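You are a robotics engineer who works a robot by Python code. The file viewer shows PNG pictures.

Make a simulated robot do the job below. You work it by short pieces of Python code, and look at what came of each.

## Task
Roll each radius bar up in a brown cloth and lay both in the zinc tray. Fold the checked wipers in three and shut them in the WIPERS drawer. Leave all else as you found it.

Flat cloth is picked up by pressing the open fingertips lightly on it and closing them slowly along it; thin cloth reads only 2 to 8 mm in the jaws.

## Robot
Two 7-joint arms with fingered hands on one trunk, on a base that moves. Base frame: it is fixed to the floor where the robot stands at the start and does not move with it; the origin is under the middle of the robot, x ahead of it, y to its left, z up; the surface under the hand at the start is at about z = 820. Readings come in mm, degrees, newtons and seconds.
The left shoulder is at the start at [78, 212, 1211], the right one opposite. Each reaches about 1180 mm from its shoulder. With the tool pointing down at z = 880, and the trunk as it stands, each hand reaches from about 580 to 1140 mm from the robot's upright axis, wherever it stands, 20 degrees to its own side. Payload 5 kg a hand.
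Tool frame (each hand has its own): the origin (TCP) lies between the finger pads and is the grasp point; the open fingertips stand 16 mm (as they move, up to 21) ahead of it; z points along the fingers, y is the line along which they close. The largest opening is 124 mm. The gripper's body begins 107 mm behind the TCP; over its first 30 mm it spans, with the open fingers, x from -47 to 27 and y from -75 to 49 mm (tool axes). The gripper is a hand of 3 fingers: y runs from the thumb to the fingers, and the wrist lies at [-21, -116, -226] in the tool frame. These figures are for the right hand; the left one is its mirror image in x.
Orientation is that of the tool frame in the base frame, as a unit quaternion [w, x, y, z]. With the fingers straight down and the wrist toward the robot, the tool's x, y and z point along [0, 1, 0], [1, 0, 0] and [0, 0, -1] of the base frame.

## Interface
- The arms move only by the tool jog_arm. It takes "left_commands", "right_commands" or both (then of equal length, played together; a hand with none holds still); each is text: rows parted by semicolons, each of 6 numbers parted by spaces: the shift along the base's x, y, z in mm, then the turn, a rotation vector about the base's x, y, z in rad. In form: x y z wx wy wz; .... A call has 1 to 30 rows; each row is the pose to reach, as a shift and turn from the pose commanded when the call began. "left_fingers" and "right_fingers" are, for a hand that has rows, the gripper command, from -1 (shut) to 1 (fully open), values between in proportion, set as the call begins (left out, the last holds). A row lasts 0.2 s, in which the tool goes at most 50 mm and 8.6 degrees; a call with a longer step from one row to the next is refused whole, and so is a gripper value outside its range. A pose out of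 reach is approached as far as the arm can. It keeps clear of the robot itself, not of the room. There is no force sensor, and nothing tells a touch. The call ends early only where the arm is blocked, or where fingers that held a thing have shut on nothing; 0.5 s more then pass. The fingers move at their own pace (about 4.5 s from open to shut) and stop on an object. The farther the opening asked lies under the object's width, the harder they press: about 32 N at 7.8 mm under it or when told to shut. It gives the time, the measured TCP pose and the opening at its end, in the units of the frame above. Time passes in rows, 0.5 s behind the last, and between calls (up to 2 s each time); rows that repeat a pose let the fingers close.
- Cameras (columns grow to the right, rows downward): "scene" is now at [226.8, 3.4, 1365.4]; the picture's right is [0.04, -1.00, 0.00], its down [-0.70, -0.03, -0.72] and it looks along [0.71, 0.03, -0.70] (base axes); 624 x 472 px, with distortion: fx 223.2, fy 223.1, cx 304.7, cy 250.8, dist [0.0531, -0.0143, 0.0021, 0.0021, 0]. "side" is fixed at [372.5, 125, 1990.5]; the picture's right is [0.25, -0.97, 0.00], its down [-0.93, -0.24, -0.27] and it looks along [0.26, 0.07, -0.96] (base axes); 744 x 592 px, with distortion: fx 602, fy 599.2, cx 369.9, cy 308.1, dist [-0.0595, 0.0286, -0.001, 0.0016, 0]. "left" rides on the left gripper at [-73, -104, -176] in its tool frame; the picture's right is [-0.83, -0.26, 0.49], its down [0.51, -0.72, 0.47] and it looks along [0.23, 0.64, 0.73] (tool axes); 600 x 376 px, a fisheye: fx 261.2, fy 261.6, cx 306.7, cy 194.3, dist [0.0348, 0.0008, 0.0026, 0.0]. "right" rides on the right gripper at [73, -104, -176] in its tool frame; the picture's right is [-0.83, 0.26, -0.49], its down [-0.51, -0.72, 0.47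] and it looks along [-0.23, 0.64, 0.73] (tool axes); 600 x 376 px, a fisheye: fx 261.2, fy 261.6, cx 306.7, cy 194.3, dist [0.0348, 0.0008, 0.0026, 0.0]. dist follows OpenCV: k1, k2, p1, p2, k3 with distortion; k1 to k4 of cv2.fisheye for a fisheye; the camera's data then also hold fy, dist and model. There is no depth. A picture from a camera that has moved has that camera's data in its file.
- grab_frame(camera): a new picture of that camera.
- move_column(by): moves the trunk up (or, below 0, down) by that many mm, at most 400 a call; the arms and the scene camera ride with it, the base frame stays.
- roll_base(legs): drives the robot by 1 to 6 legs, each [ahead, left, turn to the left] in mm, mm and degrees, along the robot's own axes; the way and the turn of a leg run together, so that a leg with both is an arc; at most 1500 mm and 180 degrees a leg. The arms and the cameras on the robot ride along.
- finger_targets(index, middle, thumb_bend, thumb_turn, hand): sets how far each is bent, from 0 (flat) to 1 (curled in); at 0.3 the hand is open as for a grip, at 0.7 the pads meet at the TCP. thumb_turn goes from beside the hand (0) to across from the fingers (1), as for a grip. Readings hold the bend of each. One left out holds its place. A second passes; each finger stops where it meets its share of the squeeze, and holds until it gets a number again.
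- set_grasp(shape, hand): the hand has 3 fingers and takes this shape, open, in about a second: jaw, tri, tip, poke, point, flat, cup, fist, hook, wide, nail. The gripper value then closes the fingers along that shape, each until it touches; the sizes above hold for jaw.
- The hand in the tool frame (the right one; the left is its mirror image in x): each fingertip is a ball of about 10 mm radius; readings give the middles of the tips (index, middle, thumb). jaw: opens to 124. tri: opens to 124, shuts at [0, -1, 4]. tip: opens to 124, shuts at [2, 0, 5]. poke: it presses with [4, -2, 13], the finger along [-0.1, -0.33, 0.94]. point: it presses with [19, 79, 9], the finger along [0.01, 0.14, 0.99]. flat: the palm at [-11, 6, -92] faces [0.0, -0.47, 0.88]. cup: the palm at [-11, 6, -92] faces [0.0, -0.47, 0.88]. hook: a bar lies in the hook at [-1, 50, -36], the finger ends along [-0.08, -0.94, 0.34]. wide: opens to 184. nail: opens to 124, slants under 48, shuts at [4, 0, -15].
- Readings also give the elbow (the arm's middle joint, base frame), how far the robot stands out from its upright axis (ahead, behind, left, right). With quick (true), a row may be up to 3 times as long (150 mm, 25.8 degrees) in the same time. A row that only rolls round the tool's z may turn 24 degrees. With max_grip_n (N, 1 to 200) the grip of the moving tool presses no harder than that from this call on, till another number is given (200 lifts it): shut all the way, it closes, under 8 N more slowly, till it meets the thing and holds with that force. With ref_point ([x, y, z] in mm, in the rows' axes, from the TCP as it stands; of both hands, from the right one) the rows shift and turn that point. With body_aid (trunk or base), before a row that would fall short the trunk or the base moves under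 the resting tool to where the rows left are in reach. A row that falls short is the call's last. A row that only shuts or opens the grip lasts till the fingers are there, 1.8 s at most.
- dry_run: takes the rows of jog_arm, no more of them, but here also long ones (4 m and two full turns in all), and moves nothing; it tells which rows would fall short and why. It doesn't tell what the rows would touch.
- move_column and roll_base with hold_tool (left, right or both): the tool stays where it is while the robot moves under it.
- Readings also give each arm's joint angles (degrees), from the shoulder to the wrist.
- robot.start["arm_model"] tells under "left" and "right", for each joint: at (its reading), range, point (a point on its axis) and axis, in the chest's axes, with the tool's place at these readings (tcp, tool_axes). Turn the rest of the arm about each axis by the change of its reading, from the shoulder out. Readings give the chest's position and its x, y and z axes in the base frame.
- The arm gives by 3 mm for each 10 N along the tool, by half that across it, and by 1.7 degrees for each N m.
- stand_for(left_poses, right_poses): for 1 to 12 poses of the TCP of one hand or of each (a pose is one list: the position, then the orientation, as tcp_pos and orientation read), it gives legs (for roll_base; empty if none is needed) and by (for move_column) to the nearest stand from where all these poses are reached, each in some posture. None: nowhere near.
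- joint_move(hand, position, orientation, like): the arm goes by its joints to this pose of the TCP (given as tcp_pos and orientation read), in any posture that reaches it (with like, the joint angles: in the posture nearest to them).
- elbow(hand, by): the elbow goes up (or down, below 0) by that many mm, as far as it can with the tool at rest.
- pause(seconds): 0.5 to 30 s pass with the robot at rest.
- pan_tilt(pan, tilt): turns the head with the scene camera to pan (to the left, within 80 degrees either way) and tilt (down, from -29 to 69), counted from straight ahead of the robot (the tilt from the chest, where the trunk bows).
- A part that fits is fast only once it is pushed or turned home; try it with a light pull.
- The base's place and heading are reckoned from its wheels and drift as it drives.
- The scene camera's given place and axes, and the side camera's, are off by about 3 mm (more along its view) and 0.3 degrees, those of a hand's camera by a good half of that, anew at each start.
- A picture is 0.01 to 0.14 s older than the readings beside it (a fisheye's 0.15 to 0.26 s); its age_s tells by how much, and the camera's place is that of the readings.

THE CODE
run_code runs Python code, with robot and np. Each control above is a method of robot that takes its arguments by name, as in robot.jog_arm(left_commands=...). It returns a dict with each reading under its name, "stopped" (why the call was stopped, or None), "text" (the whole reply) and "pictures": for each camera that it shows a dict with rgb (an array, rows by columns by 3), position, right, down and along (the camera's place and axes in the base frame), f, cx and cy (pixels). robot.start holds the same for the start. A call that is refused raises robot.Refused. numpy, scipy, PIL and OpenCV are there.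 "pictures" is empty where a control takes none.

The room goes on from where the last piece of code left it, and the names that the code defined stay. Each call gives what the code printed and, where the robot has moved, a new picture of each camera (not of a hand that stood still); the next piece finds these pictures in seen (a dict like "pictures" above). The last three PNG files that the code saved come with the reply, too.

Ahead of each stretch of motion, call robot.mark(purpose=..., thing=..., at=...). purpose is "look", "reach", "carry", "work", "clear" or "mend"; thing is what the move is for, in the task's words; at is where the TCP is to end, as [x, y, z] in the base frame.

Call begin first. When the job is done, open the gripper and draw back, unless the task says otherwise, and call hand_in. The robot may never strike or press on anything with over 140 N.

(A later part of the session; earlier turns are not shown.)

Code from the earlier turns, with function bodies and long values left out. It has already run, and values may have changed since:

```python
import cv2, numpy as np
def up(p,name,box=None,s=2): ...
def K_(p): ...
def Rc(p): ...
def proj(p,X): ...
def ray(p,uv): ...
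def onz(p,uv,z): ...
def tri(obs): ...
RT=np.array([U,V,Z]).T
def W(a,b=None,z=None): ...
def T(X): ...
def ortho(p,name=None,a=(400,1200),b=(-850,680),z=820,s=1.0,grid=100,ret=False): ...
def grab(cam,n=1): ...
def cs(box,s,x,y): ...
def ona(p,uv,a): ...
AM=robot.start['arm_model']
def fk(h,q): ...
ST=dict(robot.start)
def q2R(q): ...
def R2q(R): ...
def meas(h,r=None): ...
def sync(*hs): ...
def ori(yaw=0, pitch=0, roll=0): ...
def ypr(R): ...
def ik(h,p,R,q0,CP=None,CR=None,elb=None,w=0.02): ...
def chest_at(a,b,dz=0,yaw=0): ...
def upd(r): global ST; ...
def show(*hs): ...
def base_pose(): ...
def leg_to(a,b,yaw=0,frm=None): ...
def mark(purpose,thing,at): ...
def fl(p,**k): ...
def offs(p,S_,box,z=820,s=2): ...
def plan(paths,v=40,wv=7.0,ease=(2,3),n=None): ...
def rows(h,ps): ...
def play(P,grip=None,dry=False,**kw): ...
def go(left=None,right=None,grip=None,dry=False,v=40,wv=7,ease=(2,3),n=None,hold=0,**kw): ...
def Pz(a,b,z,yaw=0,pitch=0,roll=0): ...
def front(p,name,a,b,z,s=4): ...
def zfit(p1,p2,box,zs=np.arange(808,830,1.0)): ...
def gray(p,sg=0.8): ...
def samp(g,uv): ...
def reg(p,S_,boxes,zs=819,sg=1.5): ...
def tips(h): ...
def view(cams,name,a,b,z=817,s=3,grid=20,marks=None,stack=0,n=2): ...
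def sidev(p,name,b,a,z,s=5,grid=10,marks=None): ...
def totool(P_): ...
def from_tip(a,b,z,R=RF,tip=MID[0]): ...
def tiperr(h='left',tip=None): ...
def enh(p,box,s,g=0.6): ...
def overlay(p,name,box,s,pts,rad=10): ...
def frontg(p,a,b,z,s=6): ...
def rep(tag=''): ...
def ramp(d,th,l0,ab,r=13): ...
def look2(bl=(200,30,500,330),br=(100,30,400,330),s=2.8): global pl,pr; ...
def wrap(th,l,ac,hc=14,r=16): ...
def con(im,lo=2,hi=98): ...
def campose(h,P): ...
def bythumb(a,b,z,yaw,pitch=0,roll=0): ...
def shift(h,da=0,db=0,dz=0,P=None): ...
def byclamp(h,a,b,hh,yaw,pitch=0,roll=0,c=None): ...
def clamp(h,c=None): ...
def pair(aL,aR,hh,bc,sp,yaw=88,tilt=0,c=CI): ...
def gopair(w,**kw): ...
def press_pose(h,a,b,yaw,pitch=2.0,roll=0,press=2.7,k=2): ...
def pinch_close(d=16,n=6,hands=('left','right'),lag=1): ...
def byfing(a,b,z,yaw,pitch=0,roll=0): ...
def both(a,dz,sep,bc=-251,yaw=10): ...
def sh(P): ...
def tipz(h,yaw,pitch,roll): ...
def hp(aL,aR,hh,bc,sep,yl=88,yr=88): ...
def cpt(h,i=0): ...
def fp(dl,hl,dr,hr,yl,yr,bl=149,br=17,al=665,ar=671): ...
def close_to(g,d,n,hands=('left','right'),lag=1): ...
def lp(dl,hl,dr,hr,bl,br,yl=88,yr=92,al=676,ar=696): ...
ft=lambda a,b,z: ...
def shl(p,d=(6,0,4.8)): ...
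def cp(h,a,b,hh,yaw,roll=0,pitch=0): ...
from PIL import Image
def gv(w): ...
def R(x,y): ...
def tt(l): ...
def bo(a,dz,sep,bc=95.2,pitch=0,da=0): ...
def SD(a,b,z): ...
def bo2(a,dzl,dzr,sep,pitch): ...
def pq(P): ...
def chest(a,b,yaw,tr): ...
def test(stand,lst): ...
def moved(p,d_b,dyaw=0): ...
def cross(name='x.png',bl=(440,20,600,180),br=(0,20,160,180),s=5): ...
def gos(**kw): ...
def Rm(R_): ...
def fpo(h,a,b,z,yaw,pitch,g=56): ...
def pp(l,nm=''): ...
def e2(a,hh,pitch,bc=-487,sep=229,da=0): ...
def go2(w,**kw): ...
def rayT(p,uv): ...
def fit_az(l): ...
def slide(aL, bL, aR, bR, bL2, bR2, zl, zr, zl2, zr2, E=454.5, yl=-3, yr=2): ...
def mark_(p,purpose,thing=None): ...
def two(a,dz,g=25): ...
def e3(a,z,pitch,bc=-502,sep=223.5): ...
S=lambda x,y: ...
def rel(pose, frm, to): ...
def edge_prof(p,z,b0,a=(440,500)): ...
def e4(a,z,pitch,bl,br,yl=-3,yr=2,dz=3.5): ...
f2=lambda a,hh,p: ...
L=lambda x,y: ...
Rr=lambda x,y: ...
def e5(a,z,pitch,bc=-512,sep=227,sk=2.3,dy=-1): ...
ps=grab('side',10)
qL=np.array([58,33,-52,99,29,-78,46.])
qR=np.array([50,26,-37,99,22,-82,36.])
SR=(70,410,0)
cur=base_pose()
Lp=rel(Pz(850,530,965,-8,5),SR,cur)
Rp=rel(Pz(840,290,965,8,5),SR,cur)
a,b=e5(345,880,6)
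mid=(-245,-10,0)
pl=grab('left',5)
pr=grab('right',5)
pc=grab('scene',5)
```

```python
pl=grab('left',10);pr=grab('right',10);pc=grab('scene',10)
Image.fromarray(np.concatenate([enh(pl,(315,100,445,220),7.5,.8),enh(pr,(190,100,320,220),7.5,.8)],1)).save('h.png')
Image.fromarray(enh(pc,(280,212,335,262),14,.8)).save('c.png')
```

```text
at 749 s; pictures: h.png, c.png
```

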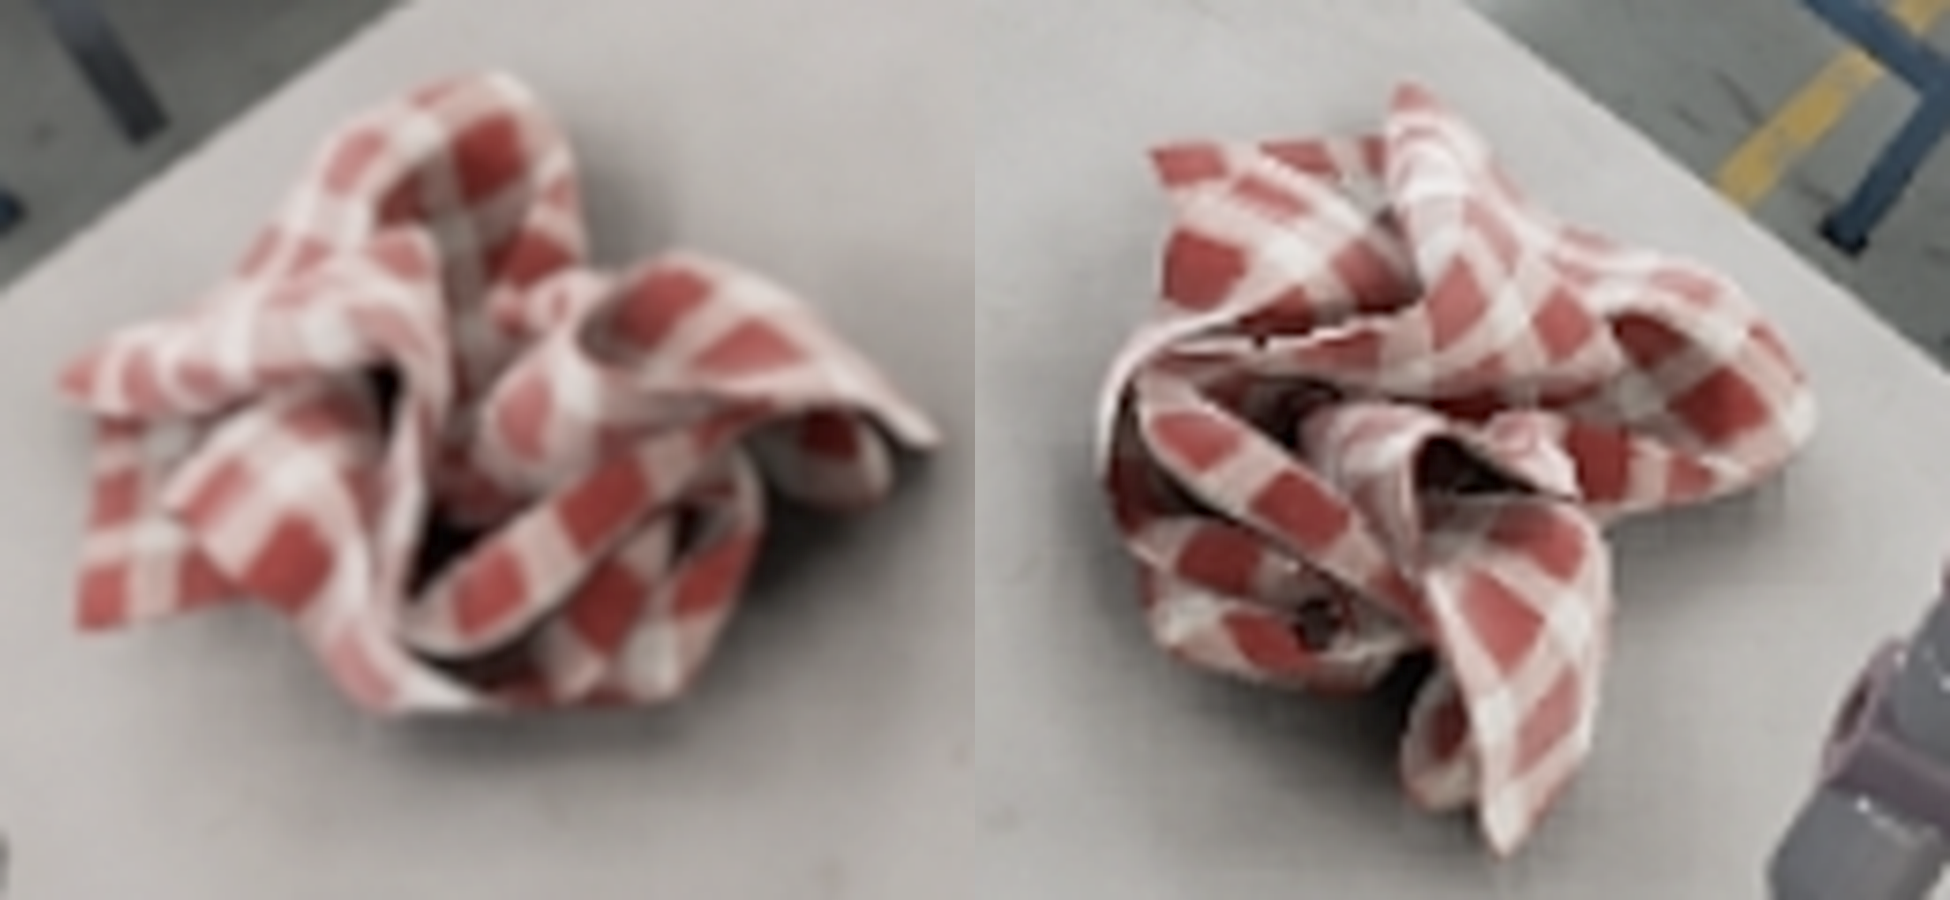

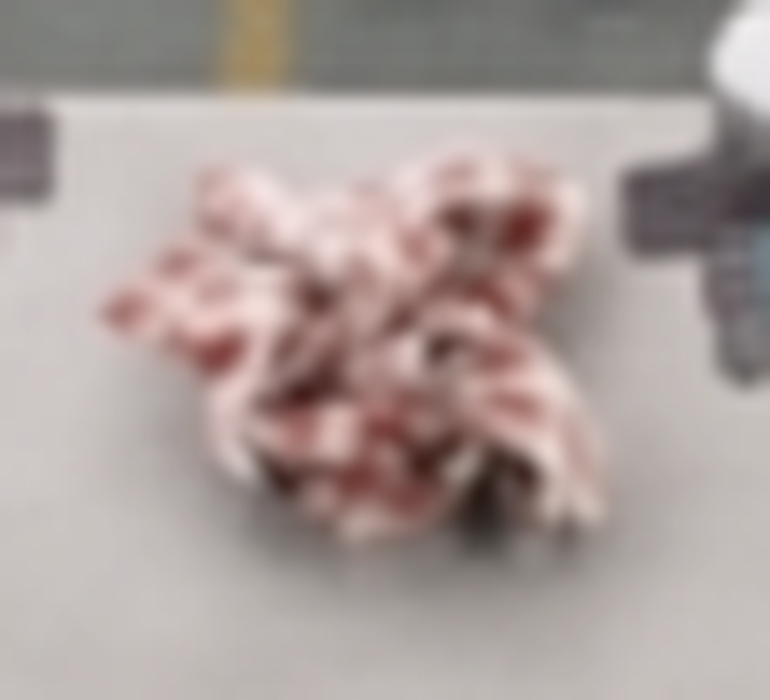

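```python
L=lambda x,y:(315+x/7.5-.43,100+y/7.5-.43); Rr=lambda x,y:(190+(x-975)/7.5-.43,100+y/7.5-.43)
S=lambda x,y:(152+x/11-.45,118+y/11-.45)
for nm,l,r_,s_ in [('C4',L(940,442),Rr(1505,857),S(905,982)),('C1',L(78,628),Rr(1150,150),S(105,488)),
   ('redA',L(752,352),Rr(1500,620),S(715,815)),('redB',L(665,298),Rr(1530,535),S(712,690)),('whiteX',L(770,303),Rr(1572,620),S(788,760)),('hemW',L(825,385),Rr(1490,722),S(775,912)),('redC',L(852,375),Rr(1548,718),S(840,855)),
   ('tip',L(565,697),Rr(1245,583),S(555,900)),('farL',L(58,380),Rr(1405,85),S(275,180)),('under',L(850,505),Rr(1440,805),S(790,990))]:
    X,e=tri([(pl,l),(pr,r_)]); print(nm,T(X).round(1),np.array(e).round(1).tolist(),' side@z',T(onz(ps,s_,X[2]))[0].round(1))
```

```text
C4 [954.9 316.8 815. ] [[-1.1, -1.9], [-1.5, 1.6]]  side@z [933.  342.4 815. ]
C1 [1057.4  483.1  821.1] [[-0.5, -1.2], [-0.9, 0.8]]  side@z [1034.5  510.9  821.1]
redA [968.5 345.  856.6] [[-1.0, -1.8], [-1.5, 1.5]]  side@z [947.7 370.9 856.6]
redB [986.3 350.2 863.2] [[-0.7, -1.3], [-1.1, 1.1]]  side@z [970.5 372.1 863.2]
whiteX [976.4 334.2 857.9] [[-1.5, -2.8], [-2.2, 2.2]]  side@z [958.8 357.8 857.9]
hemW [961.8 334.9 840.9] [[-0.5, -0.9], [-0.7, 0.7]]  side@z [935.2 362.  840.9]
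redC [966.2 327.  840. ] [[-1.9, -3.7], [-3.0, 2.9]]  side@z [947.8 350.9 840. ]
tip [999.9 401.8 774.1] [[-2.1, -4.5], [-3.7, 3.2]]  side@z [968.6 425.9 774.1]
farL [1119.7  450.6  834.9] [[-0.6, -1.2], [-1.0, 0.9]]  side@z [1096.2  479.7  834.9]
under [969.3 333.5 797.8] [[-1.0, -1.8], [-1.5, 1.5]]  side@z [938.8 369.6 797.8]
at 749 s; pictures: none, as the robot has not moved
```

```python
mark_(W(965,350,858),'reach')
gos(right=[Pz(860,330,925,5,25),Pz(895,348,880,0,45)],grip={'right':46},v=25,wv=6)
show('right')
pl=grab('left',8);pr=grab('right',8);ps=grab('side',8)
print(proj(pr,W(965,350,850)))
Image.fromarray(np.concatenate([enh(pl,(315,100,465,230),6.5,.8),enh(pr,(180,140,350,270),6.5,.8)],1)).save('h.png')
```

```text
right T [894.8 347.7 879.4] ypr [ 0.1 44.9 -0.2] err [-0.2 -0.3 -0.6] w 46.1 bend [0.55, 0.55, 0.55, 1.0] q [ 32.  11. -30.  93. -39. -36.  56.] elb [267. 117. 900.]
[[280.8 245. ]]
at 751 s; pictures: scene, right, side
```

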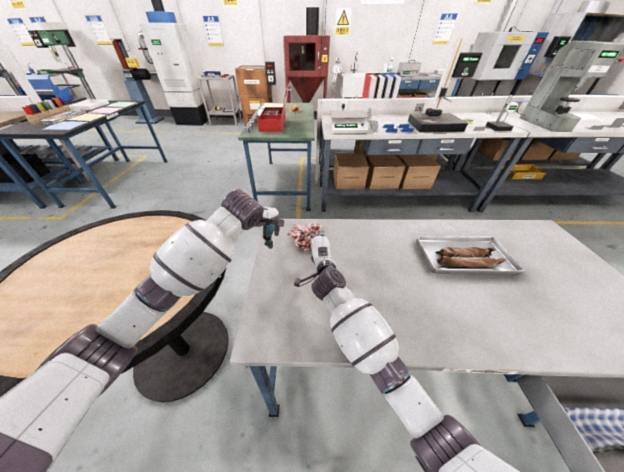

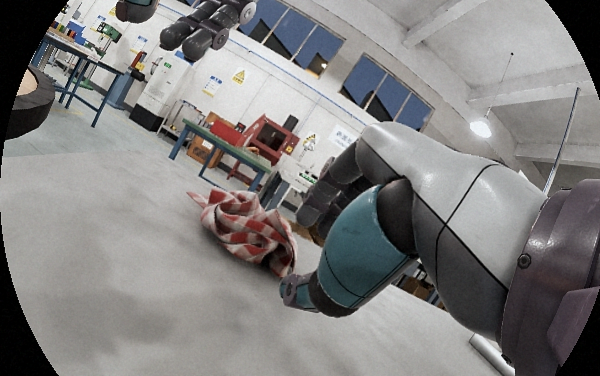

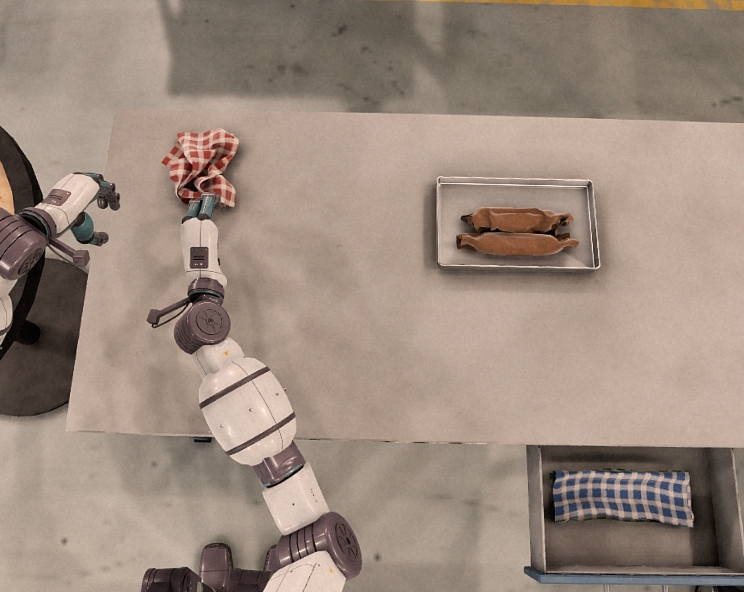

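```python
Image.fromarray(np.concatenate([enh(pl,(325,105,455,225),7.5,.8),enh(pr,(180,175,310,295),7.5,.7)],1)).save('h2.png')
```

```text
at 751 s; pictures: h2.png
```

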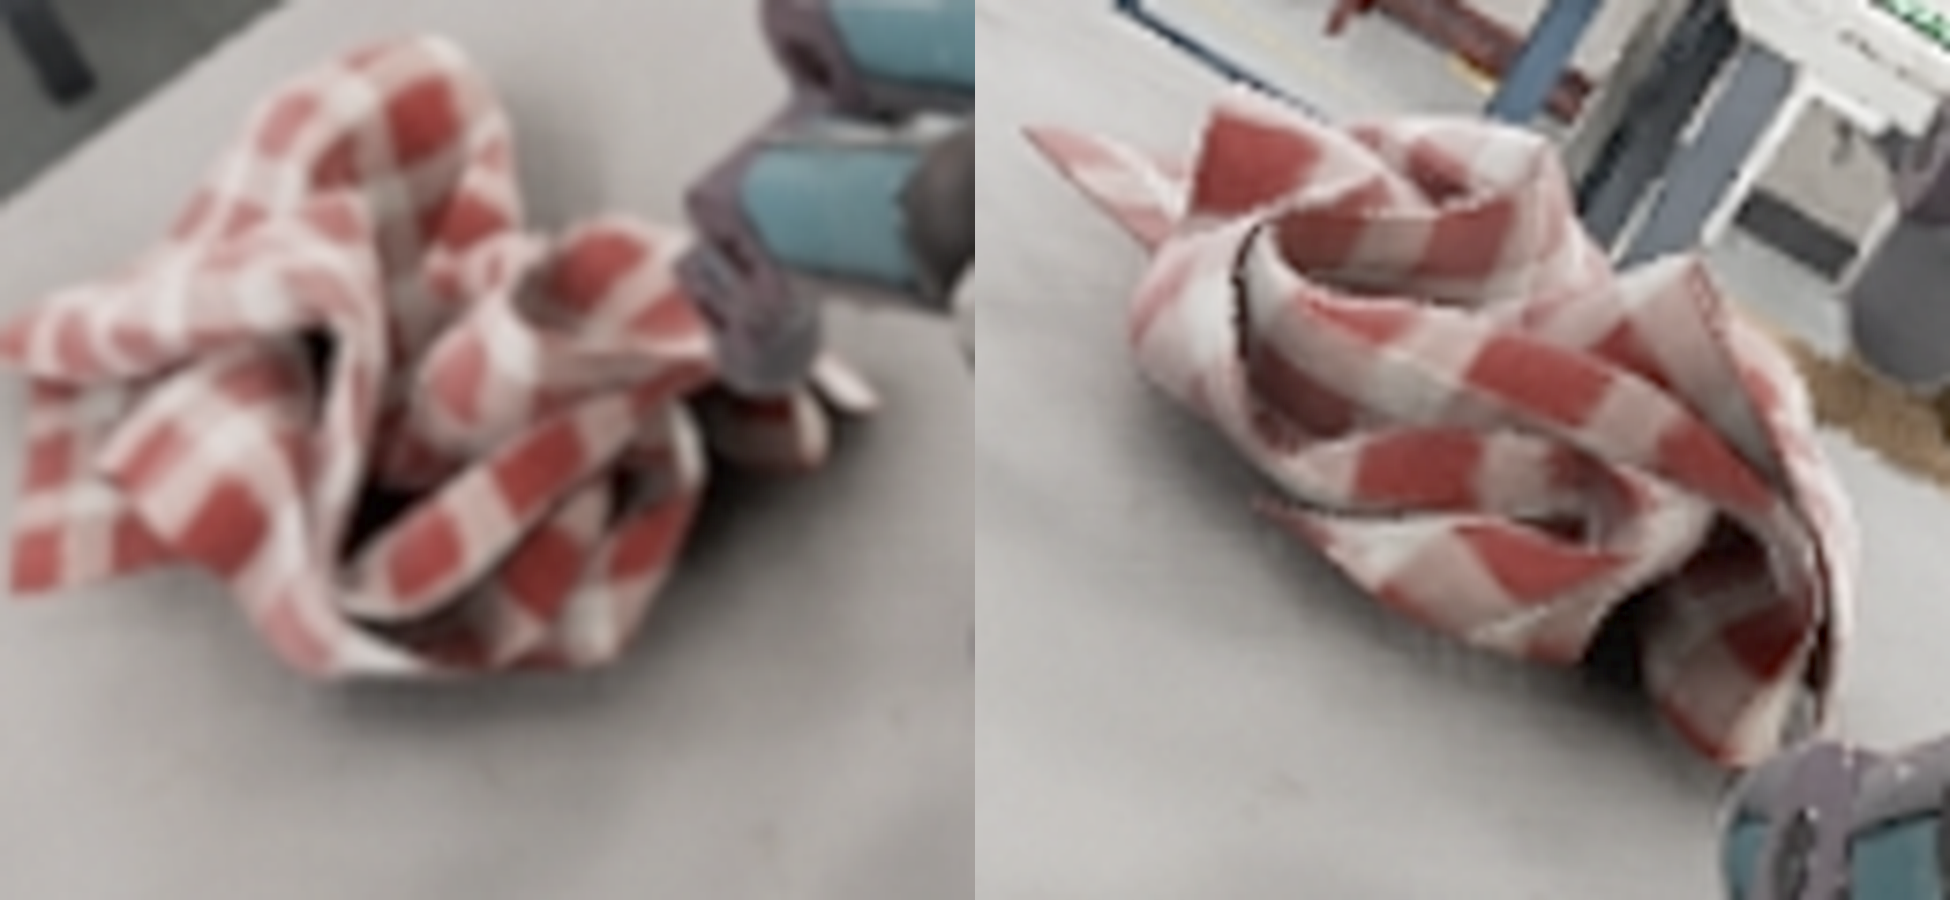

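```python
L=lambda x,y:(325+x/7.5-.43,105+y/7.5-.43); Rr=lambda x,y:(180+(x-975)/7.5-.43,175+y/7.5-.43)
def shift(p,d):
    q=dict(p); q['position']=np.array(p['position'])+RT@np.array(d,float); return q
pl2=shift(pl,(3.5,0,4.8))
for nm,l,r_,s_ in [('C1',L(8,595),Rr(1022,128),S(105,488)),('C4',L(882,402),Rr(1828,735),S(905,982)),('apex',L(510,320),Rr(1700,258),S(530,745)),('bandL',L(335,600),Rr(1245,245),S(290,815)),('nearloop',L(610,660),Rr(1480,640),S(490,1020)),('under',L(800,470),Rr(1735,768),S(790,990)),('lefttip',L(95,470),Rr(1215,105),S(205,480))]:
    X,e=tri([(pl2,l),(pr,r_)]); print(nm,T(X).round(1),np.array(e).round(1).tolist(),' side@z',T(onz(ps,s_,X[2]))[0].round(1))
```

```text
C1 [1062.9  483.8  818.7] [[-0.2, 0.4], [0.6, 0.1]]  side@z [1035.8  511.8  818.7]
C4 [939.1 326.7 838.3] [[-1.5, 1.2], [2.6, 0.8]]  side@z [922.3 336.4 838.3]
apex [975.3 374.4 880.4] [[0.4, -0.2], [-0.4, -0.2]]  side@z [949.6 400.  880.4]
bandL [975.6 431.  847.8] [[-0.4, 0.6], [1.0, 0.2]]  side@z [950.5 455.4 847.8]
nearloop [941.2 386.1 824.9] [[4.7, -3.6], [-7.7, -3.3]]  side@z [918.9 419.7 824.9]
under [950.1 336.7 822.2] [[1.2, -0.8], [-1.8, -0.7]]  side@z [927.6 362.8 822.2]
lefttip [1048.9  451.3  845.9] [[-0.4, 0.7], [1.0, 0.2]]  side@z [1022.9  481.3  845.9]
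at 751 s; pictures: none, as the robot has not moved
```

```python
ps2=shift(ps,(25.5,-26,2))
def poly(pts,f,n=200):
    P=np.array([f(*p) for p in pts]); d=np.r_[0,np.cumsum(np.linalg.norm(np.diff(P,axis=0),axis=1))]
    t=np.linspace(0,d[-1],n); return np.c_[np.interp(t,d,P[:,0]),np.interp(t,d,P[:,1])]
def match(pa,uvs,pb,curve):
    out=[]
    for uv in uvs:
        best=None
        for c in curve:
            X,e=tri([(pa,uv),(pb,c)]); s=np.abs(np.array(e)).sum()
            if best is None or s<best[0]: best=(s,X)
        out.append(T(best[1])); print(np.round(uv,1),T(best[1]).round(1),round(best[0],2))
    return np.array(out)
hemR=poly([(1700,258),(1735,360),(1780,460),(1815,540),(1828,620),(1824,735)],Rr)
H=match(ps2,[S(*p) for p in [(900,982),(840,965),(775,935),(715,905),(660,878),(600,840),(550,795),(530,745)]],pr,hemR)
bandTop=poly([(1270,225),(1290,280),(1400,300),(1520,335),(1640,380),(1720,450),(1790,520)],Rr)
B=match(ps2,[S(*p) for p in [(360,780),(440,805),(520,815),(580,835)]],pr,bandTop)
bandBot=poly([(1245,300),(1340,385),(1480,400),(1600,450),(1700,490),(1770,540)],Rr)
B2=match(ps2,[S(*p) for p in [(340,875),(440,882),(520,882),(600,885),(650,890)]],pr,bandBot)
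up(ps,'s.png',(185,160,245,215),18)
up(pr,'h.png',(255,200,305,285),13)
```

```text
[233.4 206.8] [956.5 318.9 828. ] 9.2
[227.9 205.3] [954.4 325.2 833.1] 0.1
[222.  202.6] [953.4 334.1 848.2] 0.1
[216.6 199.8] [954.6 343.2 858.3] 0.0
[211.6 197.4] [956.8 352.2 864.7] 0.1
[206.1 193.9] [961.2 362.3 871.6] 0.0
[201.6 189.8] [967.  370.6 878.1] 0.1
[199.7 185.3] [975.8 374.2 880.6] 0.9
[184.3 188.5] [985.7 418.3 845.5] 0.0
[191.6 190.7] [976.3 399.2 854.3] 0.1
[198.8 191.6] [972.1 382.  859.2] 0.0
[204.3 193.5] [967.  369.2 861.3] 0.1
[182.5 197.1] [967.5 421.3 841.4] 0.1
[191.6 197.7] [965.1 400.8 844.1] 0.1
[198.8 197.7] [962.5 383.3 850.2] 0.1
[206.1 198. ] [960.9 367.1 852.8] 0.1
[210.6 198.5] [959.4 357.1 854.1] 0.0
at 751 s; pictures: s.png, h.png
```

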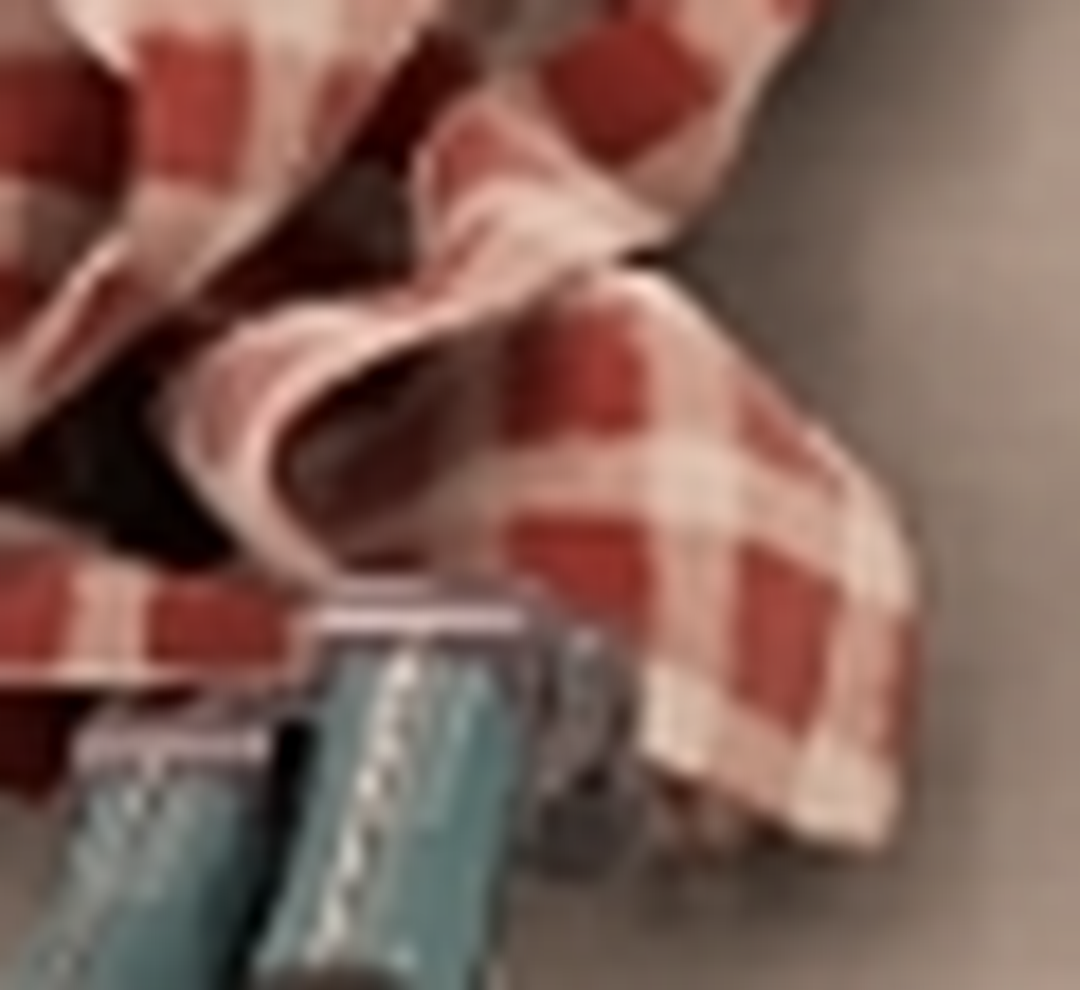

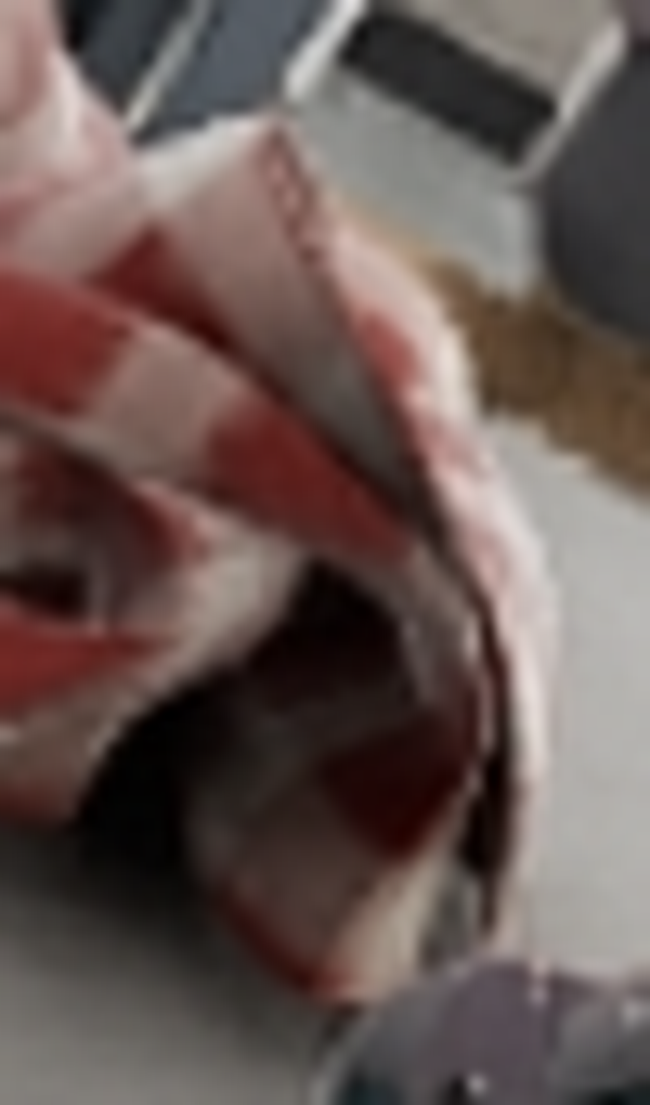

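```python
mark_(W(978,364,866),'reach')
gos(right=[Pz(935,358,908,-4,28),Pz(972,364,896,-8,14),Pz(978,364,868,-8,12)],grip={'right':54},v=18,wv=6,ease=(2,2))
show('right')
gos(right=[Pz(978,364,866,-8,12)],grip={'right':-1},n=9,hold=1,ease=(1,1))
show('right')
look2((250,60,520,300),(180,120,450,360),3)
```

```text
right T [977.5 363.3 867.7] ypr [-8.2 12.1 -0.1] err [-0.5 -0.7 -0.3] w 52.8 bend [0.52, 0.52, 0.54, 1.0] q [ 56.   8. -37.  72.  -4. -65.  44.] elb [ 435.  148. 1001.]
right T [977.8 363.2 866.1] ypr [-8.2 12.2 -0. ] err [-0.2 -0.8  0.1] w 0.0 bend [0.7, 0.71, 0.69, 1.0] q [ 56.   8. -37.  72.  -4. -65.  44.] elb [ 434.  148. 1000.]
at 759 s; pictures: scene, right, side, h.png
```

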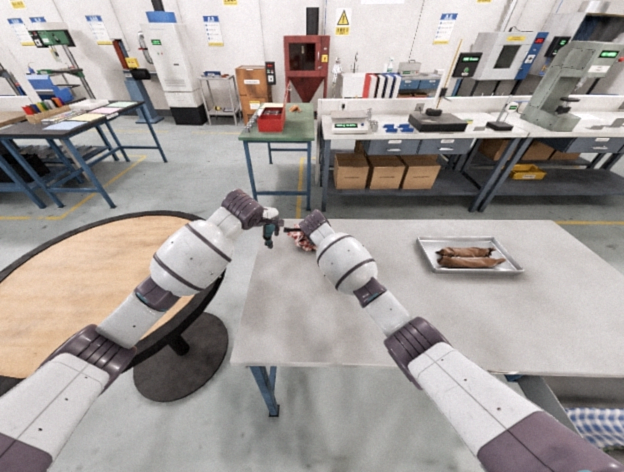

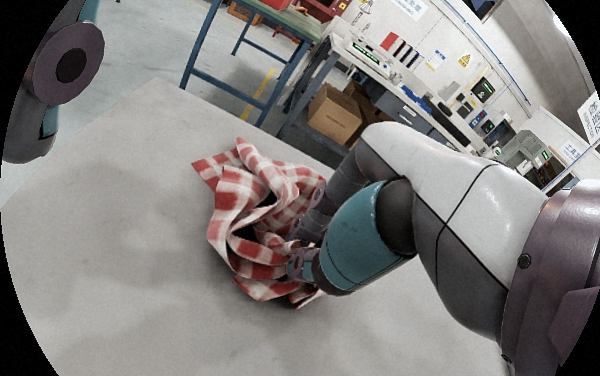

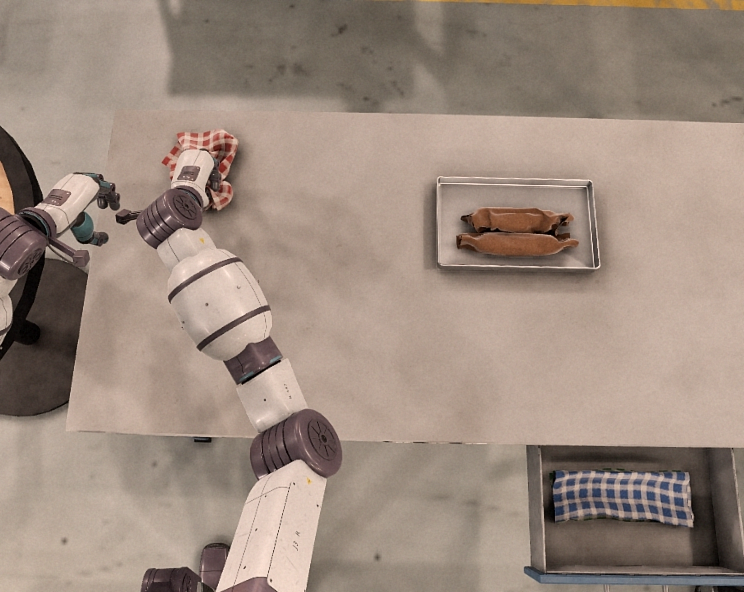

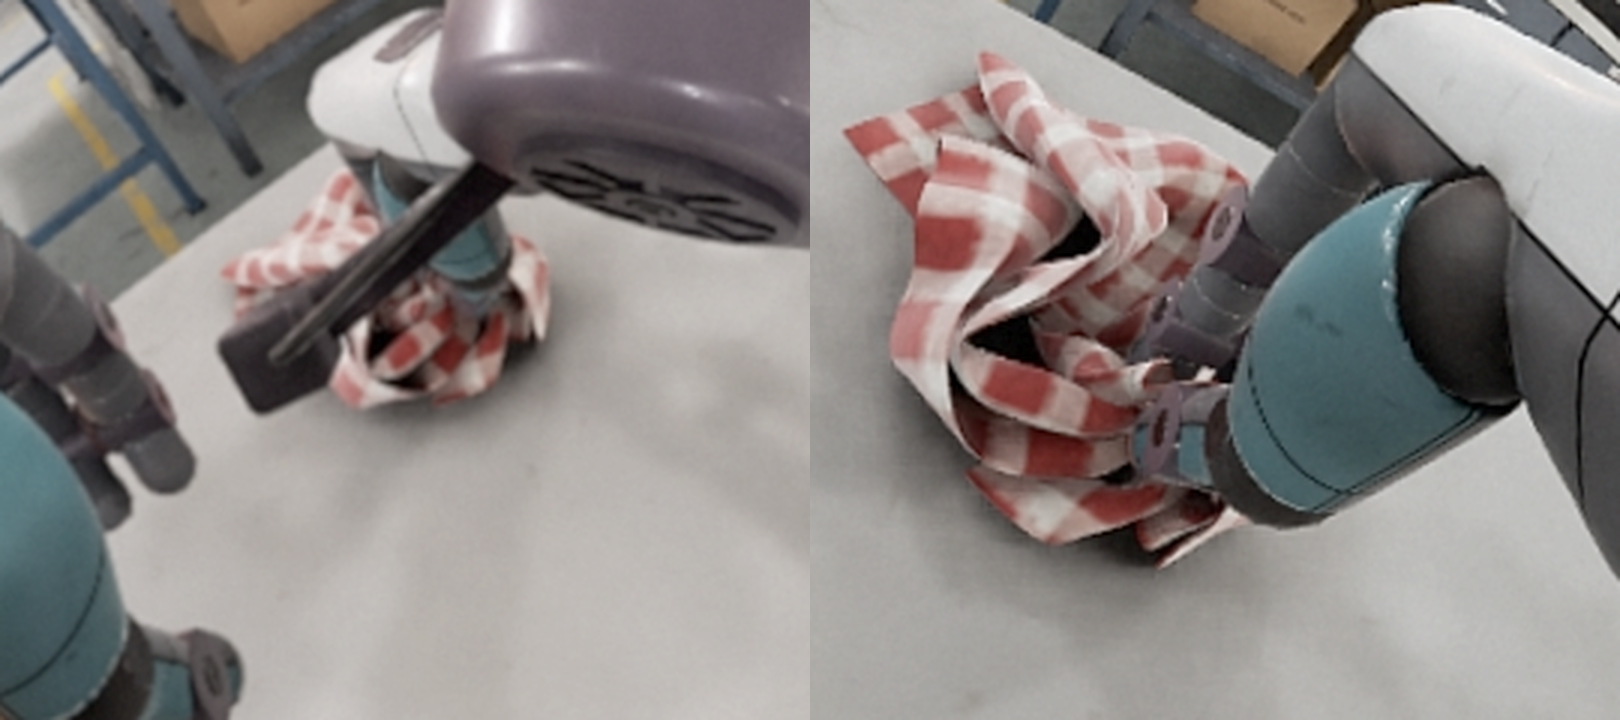

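```python
mark_(W(850,330,1180),'work')
gos(left=[Pz(815,560,965,-15,12),Pz(745,575,965,-30,35)],right=[Pz(962,345,950,-4,14),Pz(880,320,1150,5,28)],v=26,wv=6)
show()
look2((200,0,600,376),(0,0,400,376),2.2)
```

```text
left T [745.1 574.6 965.3] ypr [-29.8  35.    0.1] err [ 0.1 -0.4  0.3] w 44.2 bend [0.56, 0.56, 0.56, 1.0] q [ 28.  51. -29. 119.  28. -29.  24.] elb [ 213.  974. 1040.]
right T [ 880.1  319.3 1150.1] ypr [ 4.7 27.9 -0.3] err [ 0.1 -0.7  0.1] w 0.0 bend [0.7, 0.71, 0.69, 1.0] q [ 57.  21. -32. 111.   9. -78.  33.] elb [ 425.   32. 1026.]
at 763 s; pictures: scene, right, left, side, h.png
```

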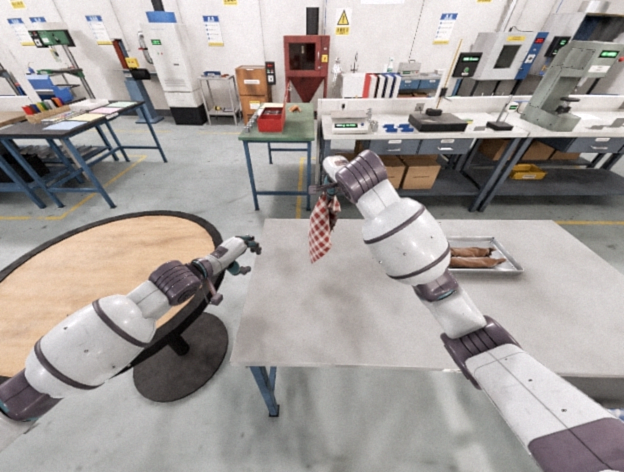

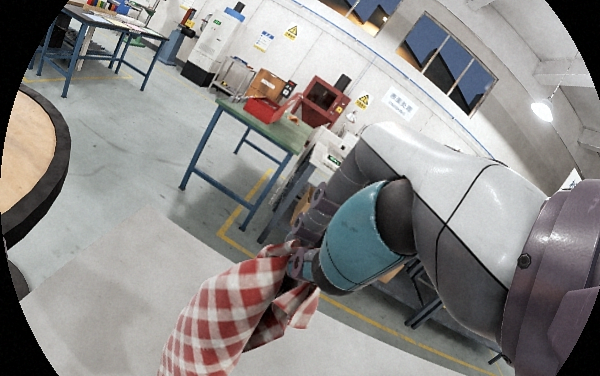

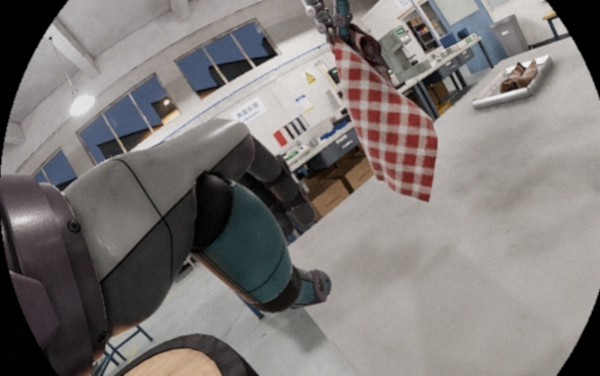

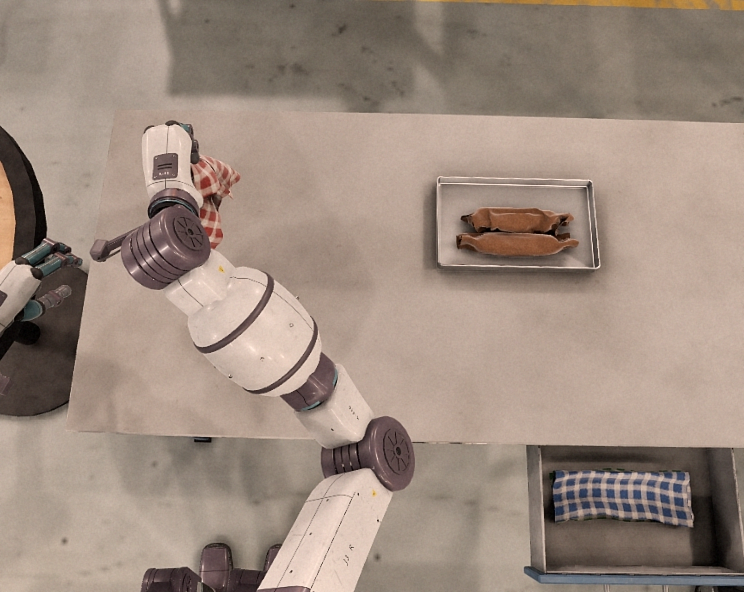

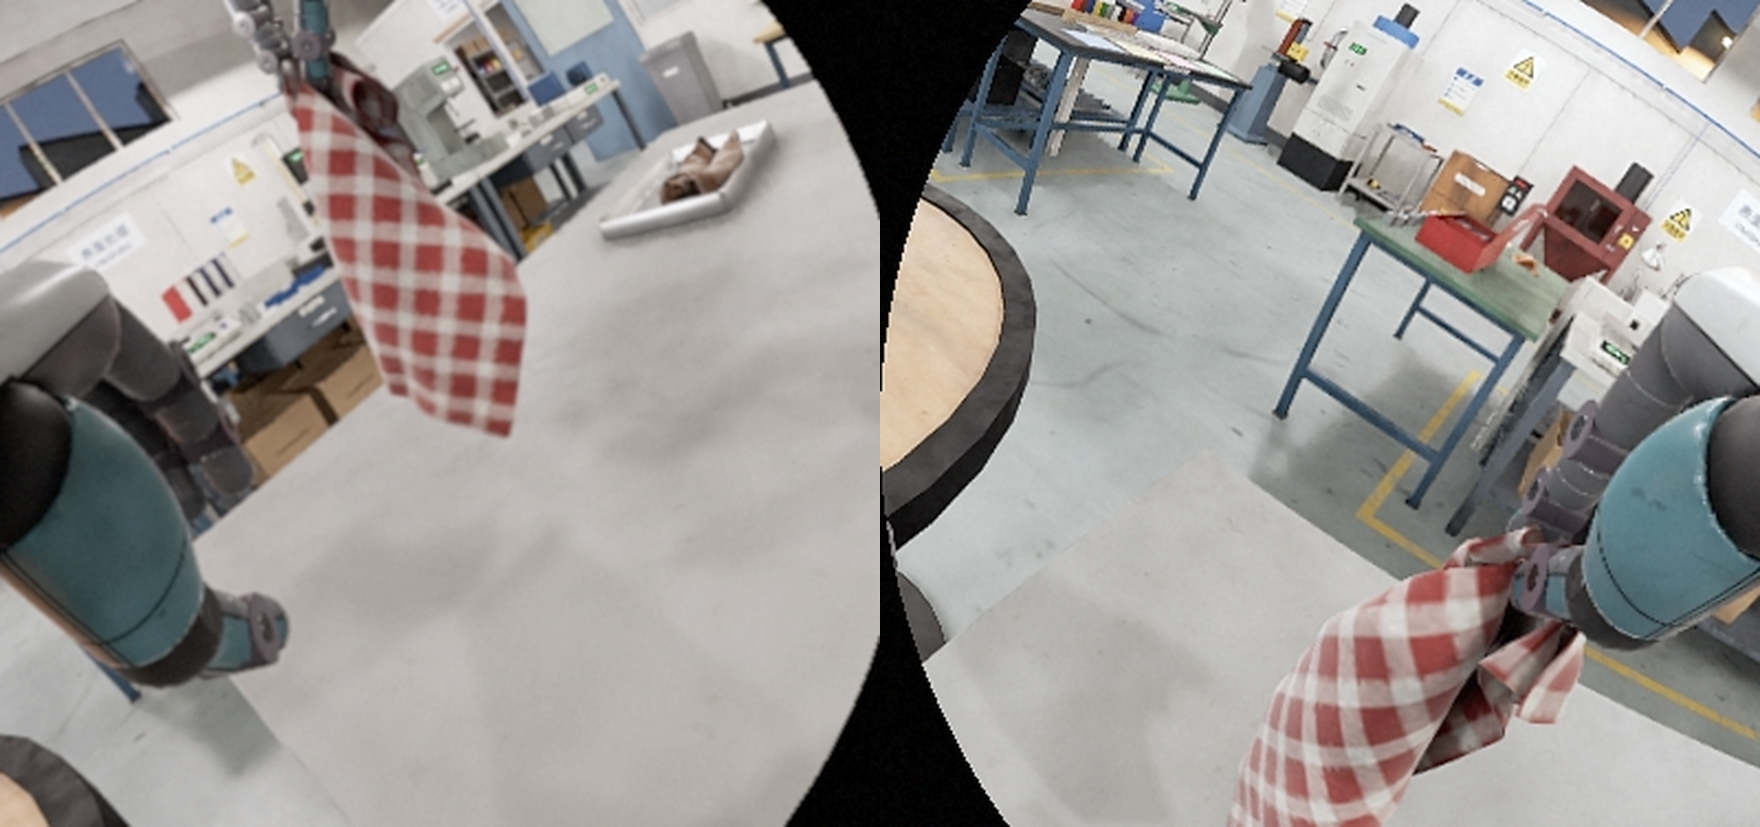

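```python
pl=grab('left',6);pr=grab('right',6);ps=grab('side',6);pc=grab('scene',8)
Image.fromarray(np.concatenate([enh(pl,(315,20,455,215),5,.8),enh(pc,(295,185,355,270),975/85,.8)],1)).save('h.png')
up(ps,'s.png',(170,140,260,260),8)
```

```text
at 764 s; pictures: h.png, s.png
```

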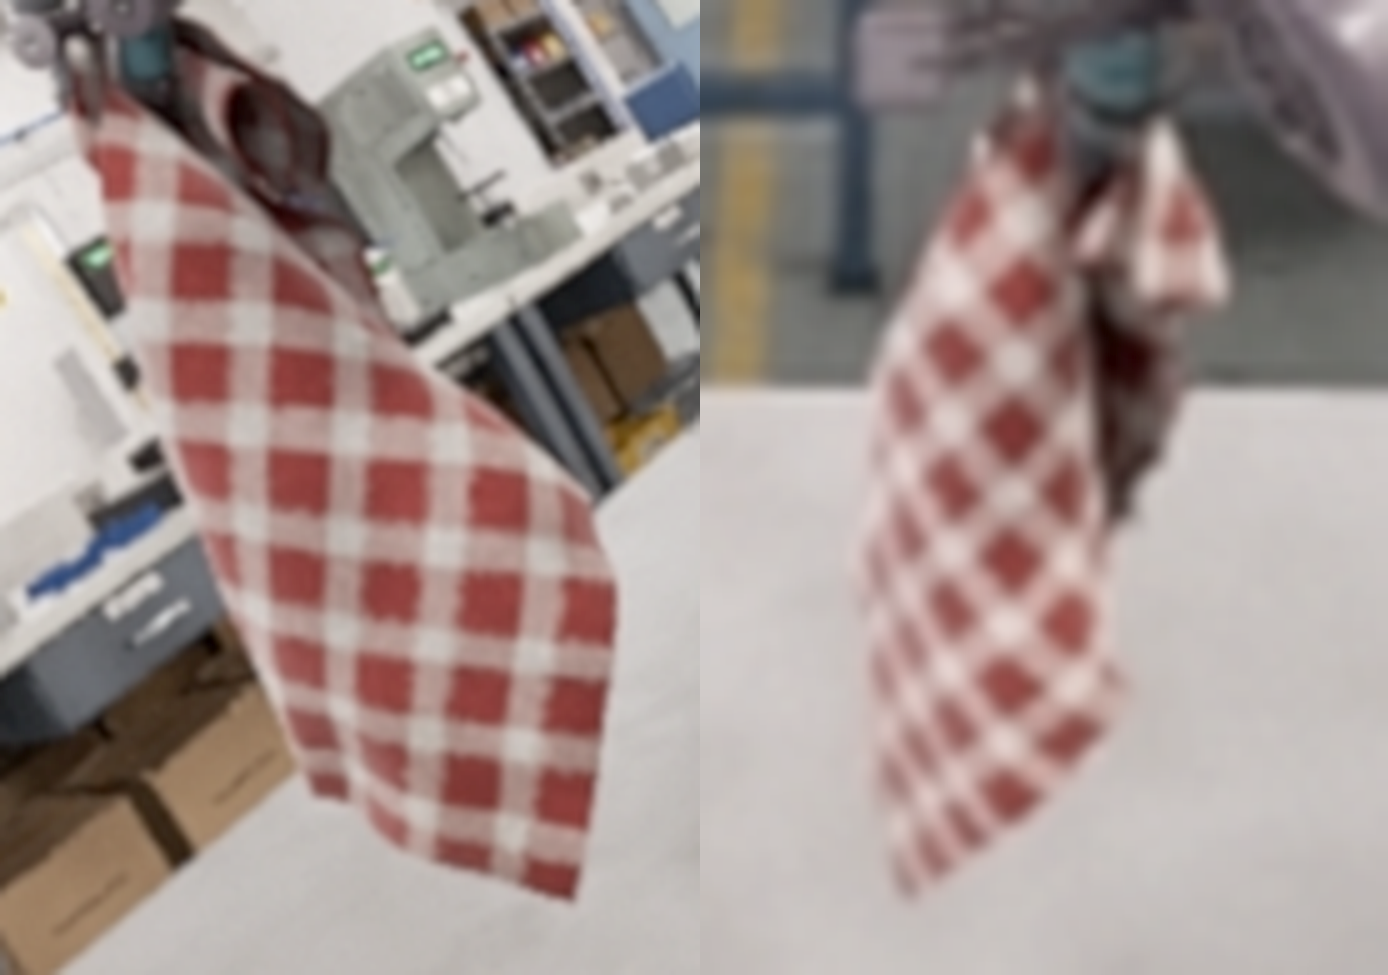

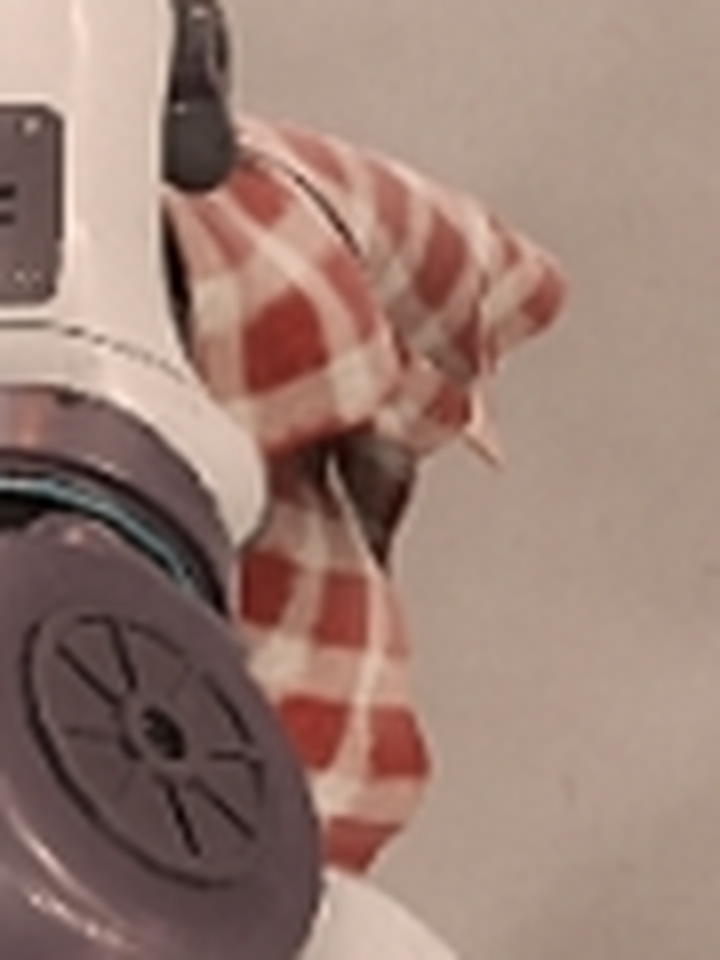

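```python
L=lambda x,y:(315+x/5-.4,20+y/5-.4); k=975/85; C=lambda x,y:(295+(x-700)/k-.46,185+y/k-.46)
print(T(pc['position']),T(pl['position']))
pts={}
for nm,l,c in [('C1',L(576,905),C(905,903)),('sq01',L(562,793),C(965,838)),('sq02',L(572,705),C(1012,795)),('sq03',L(585,610),C(1070,738)),('sq12',L(483,688),C(953,718)),('sq13',L(490,595),C(1012,685)),('sq14',L(497,497),C(1068,622)),('sq24',L(397,485),C(1012,560)),('grip',L(110,85),C(1035,120))]:
    X,e=tri([(pl,l),(pc,c)]); pts[nm]=T(X); print(nm,T(X).round(1),np.array(e).round(1).tolist())
```

```text
[ 228.5  403.1 1511.5] [ 545.8  605.5 1049.6]
C1 [839.2 362.8 846.7] [[-2.1, -0.7], [0.3, 0.8]]
sq01 [843.9 342.7 875.5] [[-1.6, -0.5], [0.3, 0.6]]
sq02 [839.1 327.5 899.1] [[-2.5, -0.7], [0.4, 1.0]]
sq03 [836.6 308.7 923.7] [[-4.4, -1.3], [0.8, 1.8]]
sq12 [853.9 346.6 919.5] [[-3.5, -0.9], [0.7, 1.3]]
sq13 [848.1 328.9 941.6] [[-2.5, -0.6], [0.5, 0.9]]
sq14 [845.4 311.3 967.7] [[-4.3, -1.0], [0.9, 1.7]]
sq24 [860.2 330.1 984.8] [[-2.6, -0.5], [0.6, 1.0]]
grip [ 870.6  331.  1137.4] [[-2.3, -0.1], [0.8, 0.8]]
at 764 s; pictures: none, as the robot has not moved
```

```python
print(np.array(AM['left']['range']).tolist(),np.array(AM['right']['range']).tolist())
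qL=np.array(ST['left_joint angles']);qR=np.array(ST['right_joint angles'])
def chain(h,poses,q):
    for x in poses:
        p,R_=Pz(*x); q,e,pts=ik(h,p,R_,q); print(h,x,'e',round(e,1),q.round().astype(int).tolist(),'elb',T(pts[3]).round(),'wr',T(pts[5]).round())
    return q
chain('right',[(880,340,1230,40,32),(880,370,1310,70,36),(880,370,1330,75,28),(880,370,1330,75,45)],qR)
chain('left',[(760,520,990,0,10,-50),(790,420,980,30,0,-100),(826,346,1020,30,0,-110),(826,346,1020,30,0,-120),(826,346,1020,15,0,-115),(830,430,1150,15,10,-70),(830,500,1290,0,30,-20)],qL)
```

```text
[[-66.0, 170.0], [-23.0, 147.0], [-147.0, 147.0], [2.0, 144.0], [-164.0, 164.0], [-115.0, 115.0], [-172.0, 172.0]] [[-66.0, 170.0], [-23.0, 147.0], [-147.0, 147.0], [2.0, 144.0], [-164.0, 164.0], [-115.0, 115.0], [-172.0, 172.0]]
right (880, 340, 1230, 40, 32) e 0.0 [62, 24, -22, 104, 52, -66, -2] elb [ 447.    6. 1066.] wr [ 727.  184. 1360.]
right (880, 370, 1310, 70, 36) e 0.0 [73, 16, -15, 85, 82, -79, -33] elb [ 509.   63. 1123.] wr [ 823.  150. 1424.]
right (880, 370, 1330, 75, 28) e 0.0 [80, 16, -19, 79, 83, -87, -34] elb [ 535.   67. 1175.] wr [ 847.  164. 1475.]
right (880, 370, 1330, 75, 45) e 0.0 [71, 13, -10, 82, 89, -78, -40] elb [ 510.   83. 1114.] wr [ 838.  131. 1407.]
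left (760, 520, 990, 0, 10, -50) e 0.0 [29, 39, -21, 115, 46, -45, 56] elb [240. 904. 981.] wr [ 607.  688. 1104.]
left (790, 420, 980, 30, 0, -100) e 0.0 [18, 11, -18, 102, 49, -3, 59] elb [166. 699. 873.] wr [581. 551. 920.]
left (826, 346, 1020, 30, 0, -110) e 0.0 [25, 6, -25, 94, 50, 7, 62] elb [225. 653. 879.] wr [624. 465. 923.]
left (826, 346, 1020, 30, 0, -120) e 0.0 [29, 10, -32, 88, 48, 23, 74] elb [253. 676. 889.] wr [634. 448. 889.]
left (826, 346, 1020, 15, 0, -115) e 0.0 [39, 23, -46, 87, 47, 21, 90] elb [317. 778. 942.] wr [664. 505. 905.]
left (830, 430, 1150, 15, 10, -70) e 0.0 [46, 34, -33, 117, 20, -48, 102] elb [ 348.  862. 1007.] wr [ 631.  581. 1199.]
left (830, 500, 1290, 0, 30, -20) e 0.0 [75, 41, -43, 121, 26, -80, 70] elb [ 454.  905. 1176.] wr [ 617.  567. 1412.]
at 764 s; pictures: none, as the robot has not moved
```

```python
mark_(W(826,350,1050),'reach')
gos(left=[Pz(755,545,995,-5,15,-45),Pz(780,460,1020,24,0,-102)],right=[Pz(880,340,1250,38,32),Pz(880,375,1345,72,36)],grip={'left':44},v=26,wv=6.5)
show()
pl=grab('left',4);pr=grab('right',4);ps=grab('side',4);pc=grab('scene',6)
Image.fromarray(np.concatenate([enh(pl,(200,0,600,376),2.5,.8),enh(pc,(240,100,400,260),940/160,.8)],1)).save('h.png')
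```

```text
left T [ 780.1  459.7 1019.9] ypr [-157.6 -178.3  -78.1] err [ 0.1 -0.3 -0.1] w 44.2 bend [0.56, 0.56, 0.56, 1.0] q [ 21.  24. -23. 105.  64.  -1.  58.] elb [189. 801. 908.]
right T [ 879.9  374.7 1343.9] ypr [71.9 36.1  0.2] err [-0.1 -0.3 -1.1] w 0.0 bend [0.7, 0.72, 0.69, 1.0] q [ 78.  22. -24.  83.  91. -74. -32.] elb [ 518.   25. 1171.]
at 769 s; pictures: scene, right, left, side, h.png
```

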